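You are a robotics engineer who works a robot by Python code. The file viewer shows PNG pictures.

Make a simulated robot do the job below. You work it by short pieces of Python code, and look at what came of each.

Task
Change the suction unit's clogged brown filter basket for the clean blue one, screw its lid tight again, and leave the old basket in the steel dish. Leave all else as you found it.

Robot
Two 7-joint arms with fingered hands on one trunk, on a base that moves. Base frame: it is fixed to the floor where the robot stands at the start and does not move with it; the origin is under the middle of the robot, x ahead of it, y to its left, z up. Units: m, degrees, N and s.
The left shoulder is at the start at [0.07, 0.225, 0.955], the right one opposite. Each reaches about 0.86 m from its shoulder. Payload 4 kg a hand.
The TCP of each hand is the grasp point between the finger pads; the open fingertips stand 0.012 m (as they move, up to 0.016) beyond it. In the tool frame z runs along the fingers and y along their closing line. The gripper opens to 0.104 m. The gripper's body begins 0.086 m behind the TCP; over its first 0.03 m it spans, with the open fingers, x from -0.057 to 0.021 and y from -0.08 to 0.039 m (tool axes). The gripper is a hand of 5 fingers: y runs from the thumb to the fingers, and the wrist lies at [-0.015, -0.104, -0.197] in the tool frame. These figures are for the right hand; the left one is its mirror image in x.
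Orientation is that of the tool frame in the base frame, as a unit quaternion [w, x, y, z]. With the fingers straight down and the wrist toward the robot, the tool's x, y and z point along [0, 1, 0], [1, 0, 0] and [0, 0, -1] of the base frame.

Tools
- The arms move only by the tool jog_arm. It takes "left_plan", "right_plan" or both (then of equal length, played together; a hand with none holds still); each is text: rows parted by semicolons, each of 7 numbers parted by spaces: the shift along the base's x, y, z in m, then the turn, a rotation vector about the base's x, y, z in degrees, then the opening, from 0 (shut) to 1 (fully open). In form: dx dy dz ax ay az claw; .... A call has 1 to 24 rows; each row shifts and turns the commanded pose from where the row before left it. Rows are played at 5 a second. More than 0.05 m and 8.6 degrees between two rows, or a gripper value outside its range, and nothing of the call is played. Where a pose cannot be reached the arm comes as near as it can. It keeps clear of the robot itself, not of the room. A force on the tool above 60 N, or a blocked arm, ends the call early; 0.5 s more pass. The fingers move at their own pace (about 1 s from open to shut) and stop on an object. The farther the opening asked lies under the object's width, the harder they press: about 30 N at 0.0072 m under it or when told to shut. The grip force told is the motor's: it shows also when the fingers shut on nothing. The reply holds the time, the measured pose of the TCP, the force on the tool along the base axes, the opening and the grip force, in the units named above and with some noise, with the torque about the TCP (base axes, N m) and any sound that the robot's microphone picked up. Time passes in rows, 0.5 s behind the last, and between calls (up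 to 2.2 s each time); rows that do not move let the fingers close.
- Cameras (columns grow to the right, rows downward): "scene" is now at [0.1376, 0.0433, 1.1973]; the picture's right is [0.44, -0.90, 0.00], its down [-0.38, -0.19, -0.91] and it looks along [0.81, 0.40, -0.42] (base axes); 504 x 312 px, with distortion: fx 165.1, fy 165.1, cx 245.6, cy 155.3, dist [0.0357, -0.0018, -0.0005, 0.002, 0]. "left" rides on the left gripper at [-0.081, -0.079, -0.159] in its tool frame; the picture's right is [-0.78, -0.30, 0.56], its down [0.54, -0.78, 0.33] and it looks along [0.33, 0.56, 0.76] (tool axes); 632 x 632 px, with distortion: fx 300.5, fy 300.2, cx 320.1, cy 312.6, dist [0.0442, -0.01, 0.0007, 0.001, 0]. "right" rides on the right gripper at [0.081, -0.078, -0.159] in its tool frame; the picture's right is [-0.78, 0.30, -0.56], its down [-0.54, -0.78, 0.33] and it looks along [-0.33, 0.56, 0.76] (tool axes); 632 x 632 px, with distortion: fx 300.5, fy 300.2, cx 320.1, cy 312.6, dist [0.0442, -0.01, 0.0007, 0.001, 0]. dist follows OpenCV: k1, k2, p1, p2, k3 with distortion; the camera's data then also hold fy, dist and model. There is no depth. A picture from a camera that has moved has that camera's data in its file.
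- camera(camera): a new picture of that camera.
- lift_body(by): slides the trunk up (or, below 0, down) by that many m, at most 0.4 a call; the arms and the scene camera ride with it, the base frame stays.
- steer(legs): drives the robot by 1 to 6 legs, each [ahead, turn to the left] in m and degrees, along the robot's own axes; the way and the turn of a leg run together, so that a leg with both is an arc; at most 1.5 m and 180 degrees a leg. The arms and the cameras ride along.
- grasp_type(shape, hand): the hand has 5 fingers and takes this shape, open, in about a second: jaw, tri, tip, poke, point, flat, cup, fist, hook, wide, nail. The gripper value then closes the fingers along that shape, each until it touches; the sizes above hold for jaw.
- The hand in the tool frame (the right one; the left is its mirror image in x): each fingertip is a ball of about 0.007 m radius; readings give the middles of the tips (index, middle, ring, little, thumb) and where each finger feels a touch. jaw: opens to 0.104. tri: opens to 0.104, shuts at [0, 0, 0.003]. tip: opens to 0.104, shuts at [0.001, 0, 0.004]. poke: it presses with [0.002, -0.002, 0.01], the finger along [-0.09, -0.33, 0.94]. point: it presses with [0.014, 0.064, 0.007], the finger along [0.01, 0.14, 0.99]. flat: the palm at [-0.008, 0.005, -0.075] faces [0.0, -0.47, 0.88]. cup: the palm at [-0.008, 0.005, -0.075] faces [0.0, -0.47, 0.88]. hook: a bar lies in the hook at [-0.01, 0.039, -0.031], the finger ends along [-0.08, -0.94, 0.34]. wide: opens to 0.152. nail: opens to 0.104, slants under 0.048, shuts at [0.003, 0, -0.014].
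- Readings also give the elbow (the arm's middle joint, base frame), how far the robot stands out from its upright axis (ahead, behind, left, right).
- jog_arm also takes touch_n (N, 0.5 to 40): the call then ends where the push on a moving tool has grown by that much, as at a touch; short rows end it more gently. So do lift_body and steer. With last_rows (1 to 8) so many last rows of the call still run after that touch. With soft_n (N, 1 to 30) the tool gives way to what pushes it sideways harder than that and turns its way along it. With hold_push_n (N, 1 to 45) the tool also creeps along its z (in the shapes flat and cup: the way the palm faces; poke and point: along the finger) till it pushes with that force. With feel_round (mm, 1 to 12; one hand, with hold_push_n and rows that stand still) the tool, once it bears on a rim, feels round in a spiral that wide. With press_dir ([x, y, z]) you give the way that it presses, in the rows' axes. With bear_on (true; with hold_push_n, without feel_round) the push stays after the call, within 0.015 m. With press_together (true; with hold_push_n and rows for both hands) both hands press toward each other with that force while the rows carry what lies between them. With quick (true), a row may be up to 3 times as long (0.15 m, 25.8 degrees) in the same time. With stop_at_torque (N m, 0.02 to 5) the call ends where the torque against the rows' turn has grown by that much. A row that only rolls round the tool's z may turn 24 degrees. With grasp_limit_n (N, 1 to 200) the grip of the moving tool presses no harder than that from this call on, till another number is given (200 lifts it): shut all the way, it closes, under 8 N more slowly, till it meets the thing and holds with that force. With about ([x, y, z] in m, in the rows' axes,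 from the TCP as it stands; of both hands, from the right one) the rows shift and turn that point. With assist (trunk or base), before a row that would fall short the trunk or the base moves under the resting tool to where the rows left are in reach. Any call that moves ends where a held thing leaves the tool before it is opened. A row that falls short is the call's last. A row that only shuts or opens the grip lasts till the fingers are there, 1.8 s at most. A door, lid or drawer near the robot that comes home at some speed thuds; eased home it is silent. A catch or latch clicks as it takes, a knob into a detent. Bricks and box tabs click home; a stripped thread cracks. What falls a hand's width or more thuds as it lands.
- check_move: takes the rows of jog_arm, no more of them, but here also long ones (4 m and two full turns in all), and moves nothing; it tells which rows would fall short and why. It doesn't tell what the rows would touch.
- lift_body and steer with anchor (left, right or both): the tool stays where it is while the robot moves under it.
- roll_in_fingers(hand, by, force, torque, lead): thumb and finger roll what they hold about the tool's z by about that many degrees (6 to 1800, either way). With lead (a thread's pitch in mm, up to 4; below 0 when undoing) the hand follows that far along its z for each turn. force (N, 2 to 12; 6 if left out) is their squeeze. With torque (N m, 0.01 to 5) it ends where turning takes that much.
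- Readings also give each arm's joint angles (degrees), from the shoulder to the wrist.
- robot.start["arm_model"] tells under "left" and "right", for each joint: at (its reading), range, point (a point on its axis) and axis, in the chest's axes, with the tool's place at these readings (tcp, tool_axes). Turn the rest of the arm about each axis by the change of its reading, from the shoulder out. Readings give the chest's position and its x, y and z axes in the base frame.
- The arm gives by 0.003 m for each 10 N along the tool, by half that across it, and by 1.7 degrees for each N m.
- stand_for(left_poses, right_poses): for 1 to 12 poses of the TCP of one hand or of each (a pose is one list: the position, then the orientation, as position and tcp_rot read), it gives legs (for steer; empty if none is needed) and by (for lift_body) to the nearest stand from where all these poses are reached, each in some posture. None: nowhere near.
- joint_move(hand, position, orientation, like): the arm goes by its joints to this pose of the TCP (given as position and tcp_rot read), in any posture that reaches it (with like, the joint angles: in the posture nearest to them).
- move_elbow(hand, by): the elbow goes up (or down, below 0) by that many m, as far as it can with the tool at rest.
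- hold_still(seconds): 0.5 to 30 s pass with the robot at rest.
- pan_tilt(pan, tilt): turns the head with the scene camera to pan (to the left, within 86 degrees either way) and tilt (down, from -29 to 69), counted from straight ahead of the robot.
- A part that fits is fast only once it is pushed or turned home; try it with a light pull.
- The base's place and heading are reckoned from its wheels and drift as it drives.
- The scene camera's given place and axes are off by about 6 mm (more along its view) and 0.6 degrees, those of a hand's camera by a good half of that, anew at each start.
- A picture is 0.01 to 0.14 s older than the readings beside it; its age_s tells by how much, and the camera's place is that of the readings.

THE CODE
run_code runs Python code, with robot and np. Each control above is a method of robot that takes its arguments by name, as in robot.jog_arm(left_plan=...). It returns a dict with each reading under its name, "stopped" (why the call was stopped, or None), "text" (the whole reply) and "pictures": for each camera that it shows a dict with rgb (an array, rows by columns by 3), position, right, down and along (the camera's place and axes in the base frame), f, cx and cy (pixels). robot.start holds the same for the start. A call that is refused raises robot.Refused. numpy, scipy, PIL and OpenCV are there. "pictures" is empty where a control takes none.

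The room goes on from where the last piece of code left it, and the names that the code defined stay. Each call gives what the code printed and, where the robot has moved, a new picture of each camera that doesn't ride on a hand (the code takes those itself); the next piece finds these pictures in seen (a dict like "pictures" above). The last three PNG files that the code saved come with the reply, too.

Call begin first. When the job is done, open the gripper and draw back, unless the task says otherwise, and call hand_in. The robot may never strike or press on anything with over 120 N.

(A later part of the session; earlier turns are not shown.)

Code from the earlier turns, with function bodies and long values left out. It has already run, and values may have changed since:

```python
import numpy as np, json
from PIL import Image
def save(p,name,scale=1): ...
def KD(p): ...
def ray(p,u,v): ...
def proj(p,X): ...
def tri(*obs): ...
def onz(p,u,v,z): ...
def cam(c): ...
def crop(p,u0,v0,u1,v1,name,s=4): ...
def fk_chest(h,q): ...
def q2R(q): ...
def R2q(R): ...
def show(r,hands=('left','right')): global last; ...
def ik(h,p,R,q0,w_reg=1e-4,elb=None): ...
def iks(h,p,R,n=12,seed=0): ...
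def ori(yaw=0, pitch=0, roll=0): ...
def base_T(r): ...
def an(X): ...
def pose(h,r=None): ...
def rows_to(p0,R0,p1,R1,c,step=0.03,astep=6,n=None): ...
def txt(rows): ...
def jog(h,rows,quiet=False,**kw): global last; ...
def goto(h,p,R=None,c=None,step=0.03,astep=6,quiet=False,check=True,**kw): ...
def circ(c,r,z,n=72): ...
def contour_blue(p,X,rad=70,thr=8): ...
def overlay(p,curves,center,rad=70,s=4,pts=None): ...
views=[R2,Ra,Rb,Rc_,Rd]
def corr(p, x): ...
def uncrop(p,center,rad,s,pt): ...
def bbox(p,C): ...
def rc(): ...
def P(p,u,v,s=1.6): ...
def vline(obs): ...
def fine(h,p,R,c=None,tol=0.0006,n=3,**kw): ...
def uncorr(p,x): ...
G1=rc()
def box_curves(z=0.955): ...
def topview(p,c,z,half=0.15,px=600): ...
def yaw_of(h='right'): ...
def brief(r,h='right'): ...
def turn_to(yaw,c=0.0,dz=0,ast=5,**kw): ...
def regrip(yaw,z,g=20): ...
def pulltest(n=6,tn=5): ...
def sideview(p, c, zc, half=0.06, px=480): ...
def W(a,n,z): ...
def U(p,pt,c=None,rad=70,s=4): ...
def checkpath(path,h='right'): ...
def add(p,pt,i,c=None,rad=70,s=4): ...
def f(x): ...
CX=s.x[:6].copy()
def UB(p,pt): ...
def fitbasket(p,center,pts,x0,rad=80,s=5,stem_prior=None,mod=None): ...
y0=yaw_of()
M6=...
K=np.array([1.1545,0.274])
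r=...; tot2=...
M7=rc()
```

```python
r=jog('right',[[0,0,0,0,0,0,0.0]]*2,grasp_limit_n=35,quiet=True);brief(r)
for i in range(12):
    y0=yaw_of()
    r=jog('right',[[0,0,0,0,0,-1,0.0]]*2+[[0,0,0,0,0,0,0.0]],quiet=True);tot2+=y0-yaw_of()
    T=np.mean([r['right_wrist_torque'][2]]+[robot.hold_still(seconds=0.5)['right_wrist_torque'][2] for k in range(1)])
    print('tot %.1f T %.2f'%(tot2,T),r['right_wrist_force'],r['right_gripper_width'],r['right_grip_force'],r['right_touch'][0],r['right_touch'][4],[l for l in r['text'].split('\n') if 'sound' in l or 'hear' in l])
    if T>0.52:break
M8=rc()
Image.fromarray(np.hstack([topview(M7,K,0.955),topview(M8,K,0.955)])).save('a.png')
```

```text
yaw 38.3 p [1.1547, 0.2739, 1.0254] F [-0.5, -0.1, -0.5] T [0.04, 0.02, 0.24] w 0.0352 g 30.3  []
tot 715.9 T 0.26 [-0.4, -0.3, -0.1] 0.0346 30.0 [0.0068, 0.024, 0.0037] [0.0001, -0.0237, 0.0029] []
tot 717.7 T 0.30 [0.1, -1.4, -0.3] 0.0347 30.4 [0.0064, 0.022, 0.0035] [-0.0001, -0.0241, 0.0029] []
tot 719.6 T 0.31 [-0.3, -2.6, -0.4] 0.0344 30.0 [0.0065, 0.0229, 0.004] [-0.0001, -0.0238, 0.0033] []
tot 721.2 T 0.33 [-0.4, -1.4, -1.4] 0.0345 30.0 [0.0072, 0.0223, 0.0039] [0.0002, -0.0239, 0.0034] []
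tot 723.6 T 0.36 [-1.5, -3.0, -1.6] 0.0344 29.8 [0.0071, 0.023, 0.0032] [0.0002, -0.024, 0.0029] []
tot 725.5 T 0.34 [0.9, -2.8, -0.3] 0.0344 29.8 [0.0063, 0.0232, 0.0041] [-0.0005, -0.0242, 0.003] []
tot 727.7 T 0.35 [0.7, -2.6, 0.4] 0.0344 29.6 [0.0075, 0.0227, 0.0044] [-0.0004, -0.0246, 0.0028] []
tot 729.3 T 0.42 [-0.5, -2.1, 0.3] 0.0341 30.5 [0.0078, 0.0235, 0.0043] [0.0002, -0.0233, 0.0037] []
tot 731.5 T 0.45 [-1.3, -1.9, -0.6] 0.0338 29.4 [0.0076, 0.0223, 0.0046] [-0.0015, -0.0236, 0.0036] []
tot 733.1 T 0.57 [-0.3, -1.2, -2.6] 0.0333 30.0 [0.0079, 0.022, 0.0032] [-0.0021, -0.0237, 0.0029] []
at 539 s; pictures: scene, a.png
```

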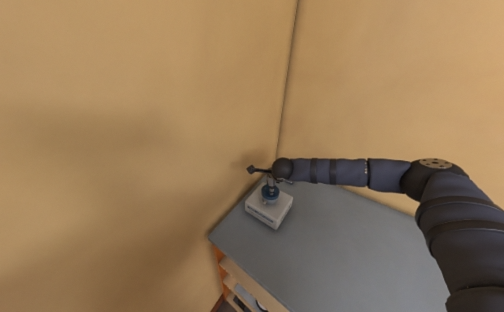

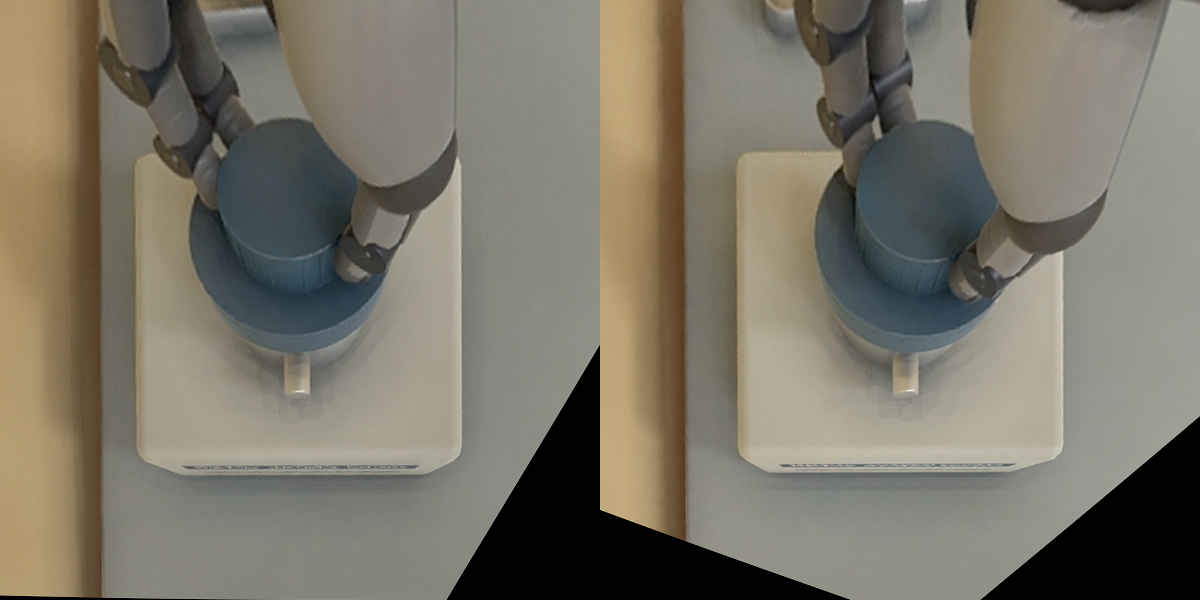

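```python
for i in range(1):
    y0=yaw_of()
    r=jog('right',[[0,0,0,0,0,-1,0.0]]*2+[[0,0,0,0,0,0,0.0]],quiet=True);tot2+=y0-yaw_of()
    T=[r['right_wrist_torque'][2]]+[robot.hold_still(seconds=0.5)['right_wrist_torque'][2] for k in range(2)]
    print(tot2,T);show(r,('right',))
r=jog('right',[[0,0,0,0,0,0,0.7]],quiet=True);brief(r)
r=jog('right',[[0,0,0.008,0,0,0,0.7]]*6,quiet=True);brief(r)
r=goto('right',[1.162,0.278,1.09],ori(0),1.0,quiet=True);last=robot.hold_still(seconds=0.5)
Z1=rc()
r=goto('right',[1.06,0.195,1.087],ori(20,20),quiet=True);last=robot.hold_still(seconds=0.5)
Z2=rc()
K0=np.array([1.1527,0.2795]);K1=np.array([1.1535,0.2748])
old=[corr(views[3],CX),corr(views[4],CX)]
row1=np.hstack([overlay(p,[circ(K0,0.0237,1.0335,36)],np.append(K0,1.01),70,4) for p in old])
row2=np.hstack([overlay(p,[circ(K1,0.0237,1.0335,36)],np.append(K1,1.01),70,4) for p in [Z1,Z2]])
Image.fromarray(np.vstack([row1,row2])).save('a.png')
save(Z1,'b.png',1.5)
```

```text
734.940836904503 [0.71, 0.65, 0.68]
t 539.4 stopped: None | base [0.5178, 0.1051, 33.7] chest z 1.3372 out [0.68, 0.27, 0.42, 0.502]
right p [1.1538, 0.2747, 1.0262] y [ 0.955  0.296 -0.004] z [-0.007  0.008 -1.   ] F [-0.6, -0.5, 0.1] T [-0.02, 0.04, 0.71] w 0.0334 g 30.3
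   q [85.6, 41.2, -103.9, 95.4, -133.5, 65.7, -94.1] elb [1.0328, -0.0685, 1.3145]
  >> right_touch: [[0.0074, 0.0218, 0.0042], [-0.0065, 0.023, 0.0036], -, -, [0.0002, -0.024, 0.0028]]
  >> right joints allow a turn about the tool's z of: [120.0, -50.0]
yaw 16.0 p [1.1537, 0.2744, 1.0272] F [0.3, -0.9, 0.1] T [0.02, -0.02, -0.03] w 0.0739 g 0.2  []
yaw 16.0 p [1.1544, 0.2755, 1.0728] F [0.0, 0.4, 0.0] T [-0.01, 0.02, -0.03] w 0.0739 g 0.1  []
at 548 s; pictures: scene, a.png, b.png
```

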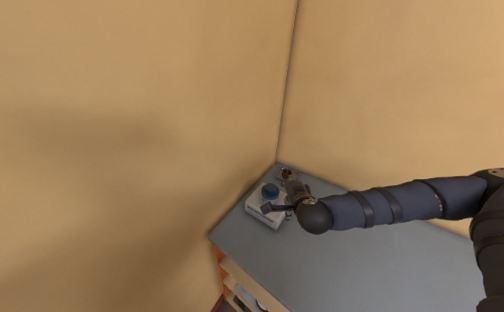

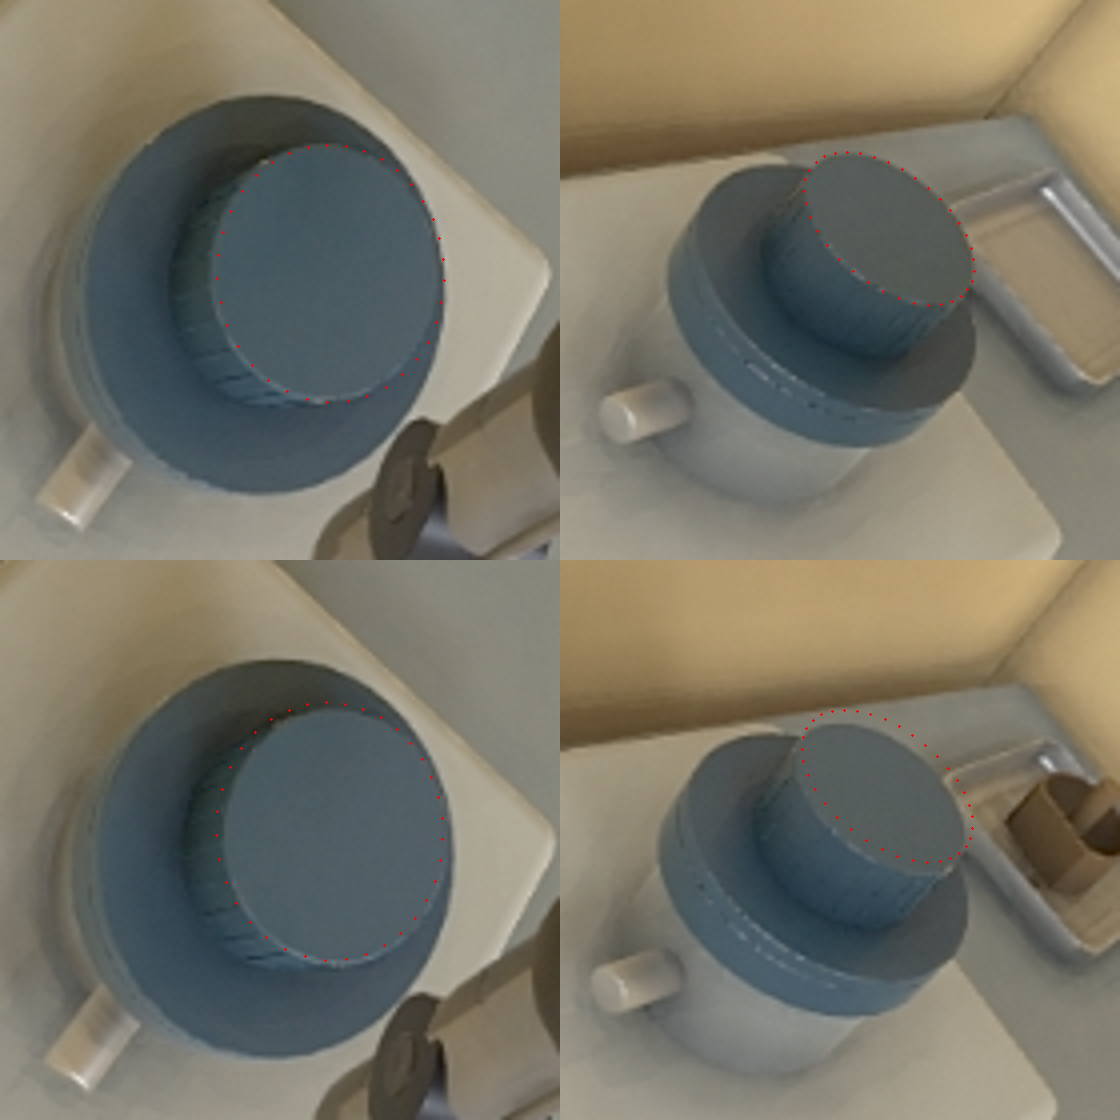

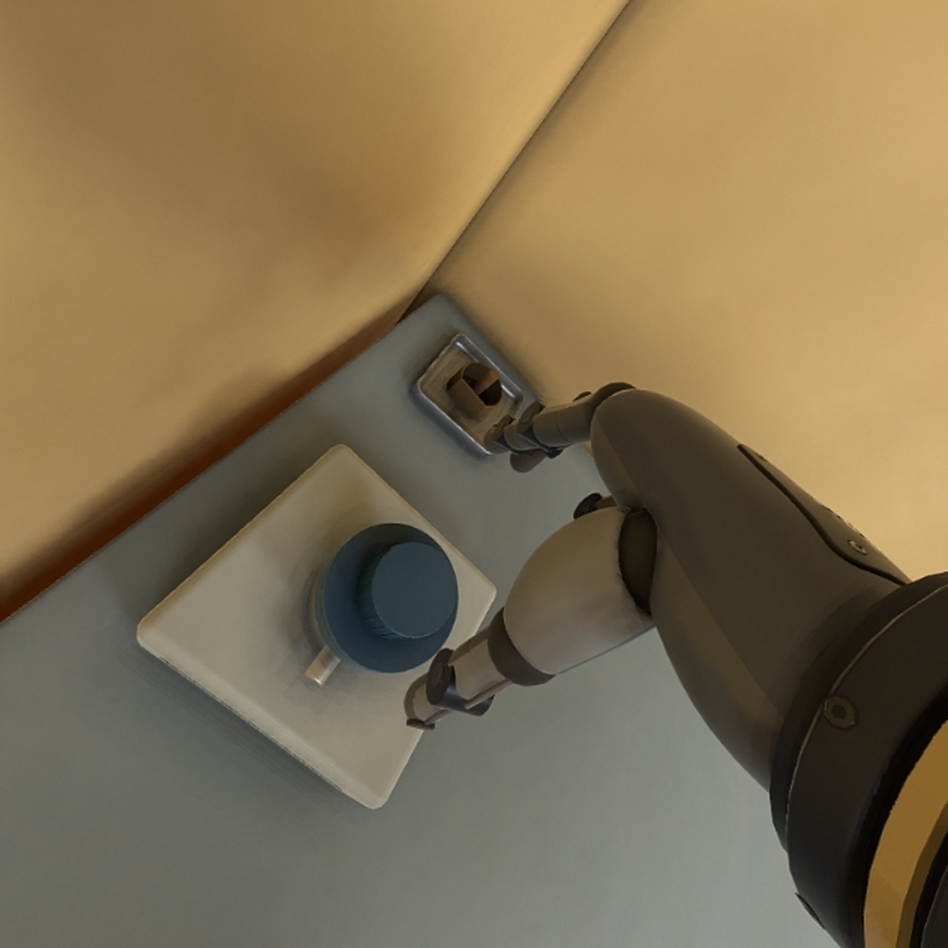

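```python
r=goto('right',W(1.02,0.30,1.17),ori(20,10),1.0,quiet=True)
r=robot.steer(legs=[[-0.15,0]]);show(r)
Z3=rc();save(Z3,'a.png',1.5)
save(cam('scene'),'b.png',2.5)
```

```text
t 553.2 stopped: None | base [0.3949, 0.0186, 33.6] chest z 1.3359 out [0.5, 0.27, 0.42, 0.622]
left p [0.2889, 0.33, 0.5319] y [ 0.924 -0.274 -0.266] z [-0.256  0.071 -0.964] F [1.0, 0.5, 0.3] T [0.02, 0.02, 0.0] w 0.1037 g 0.0
   q [-22.5, 23.2, -21.8, 46.9, -76.8, 18.5, 61.0] elb [0.1776, 0.2934, 1.0462]
right p [0.9381, -0.0185, 1.1652] y [0.927 0.334 0.171] z [ 0.162  0.054 -0.985] F [0.6, 0.2, -0.3] T [-0.05, 0.03, -0.02] w 0.0979 g 0.0
   q [105.1, 89.1, -103.3, 143.9, -133.4, 75.2, -105.7] elb [0.7803, -0.3884, 1.3398]
at 554 s; pictures: scene, a.png, b.png
```

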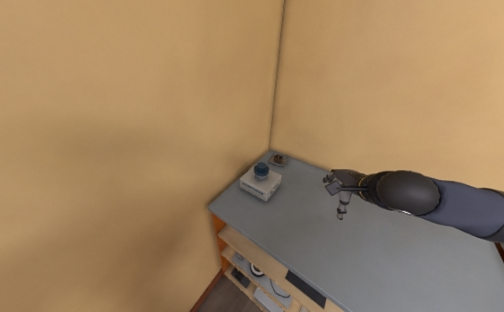

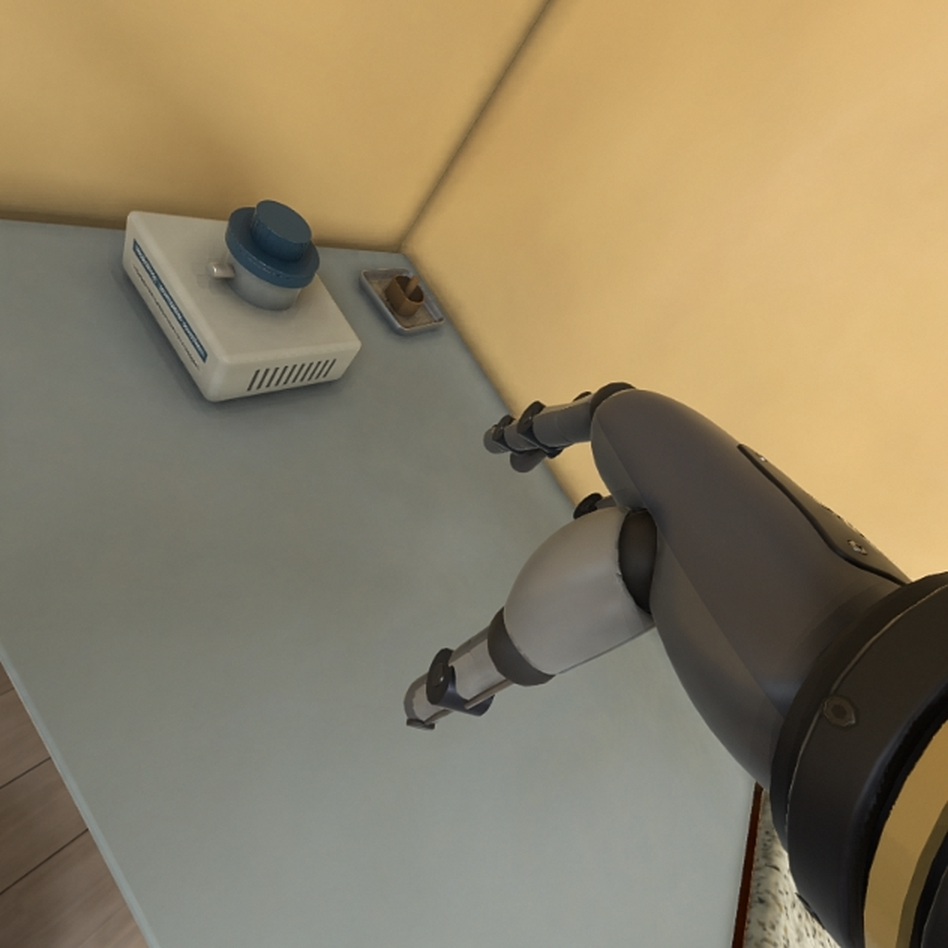

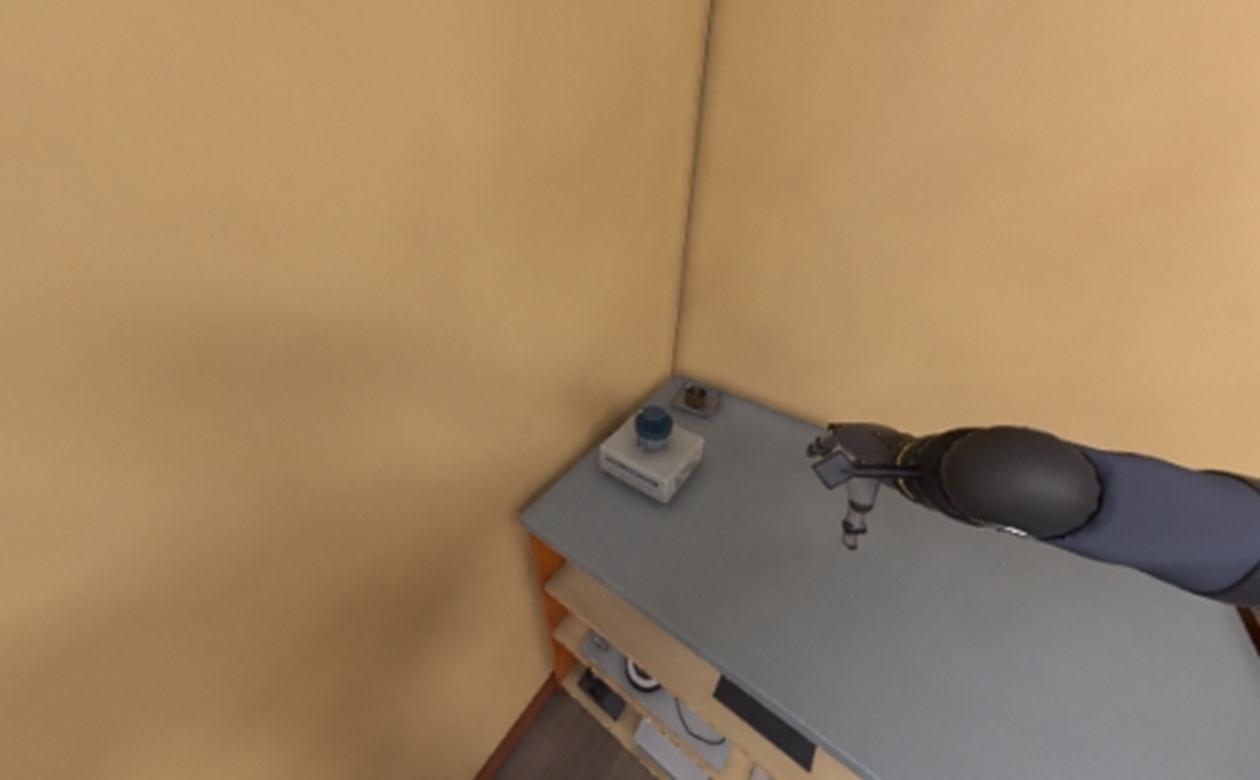

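Request:
hand_in()

```text
Handed in.
```

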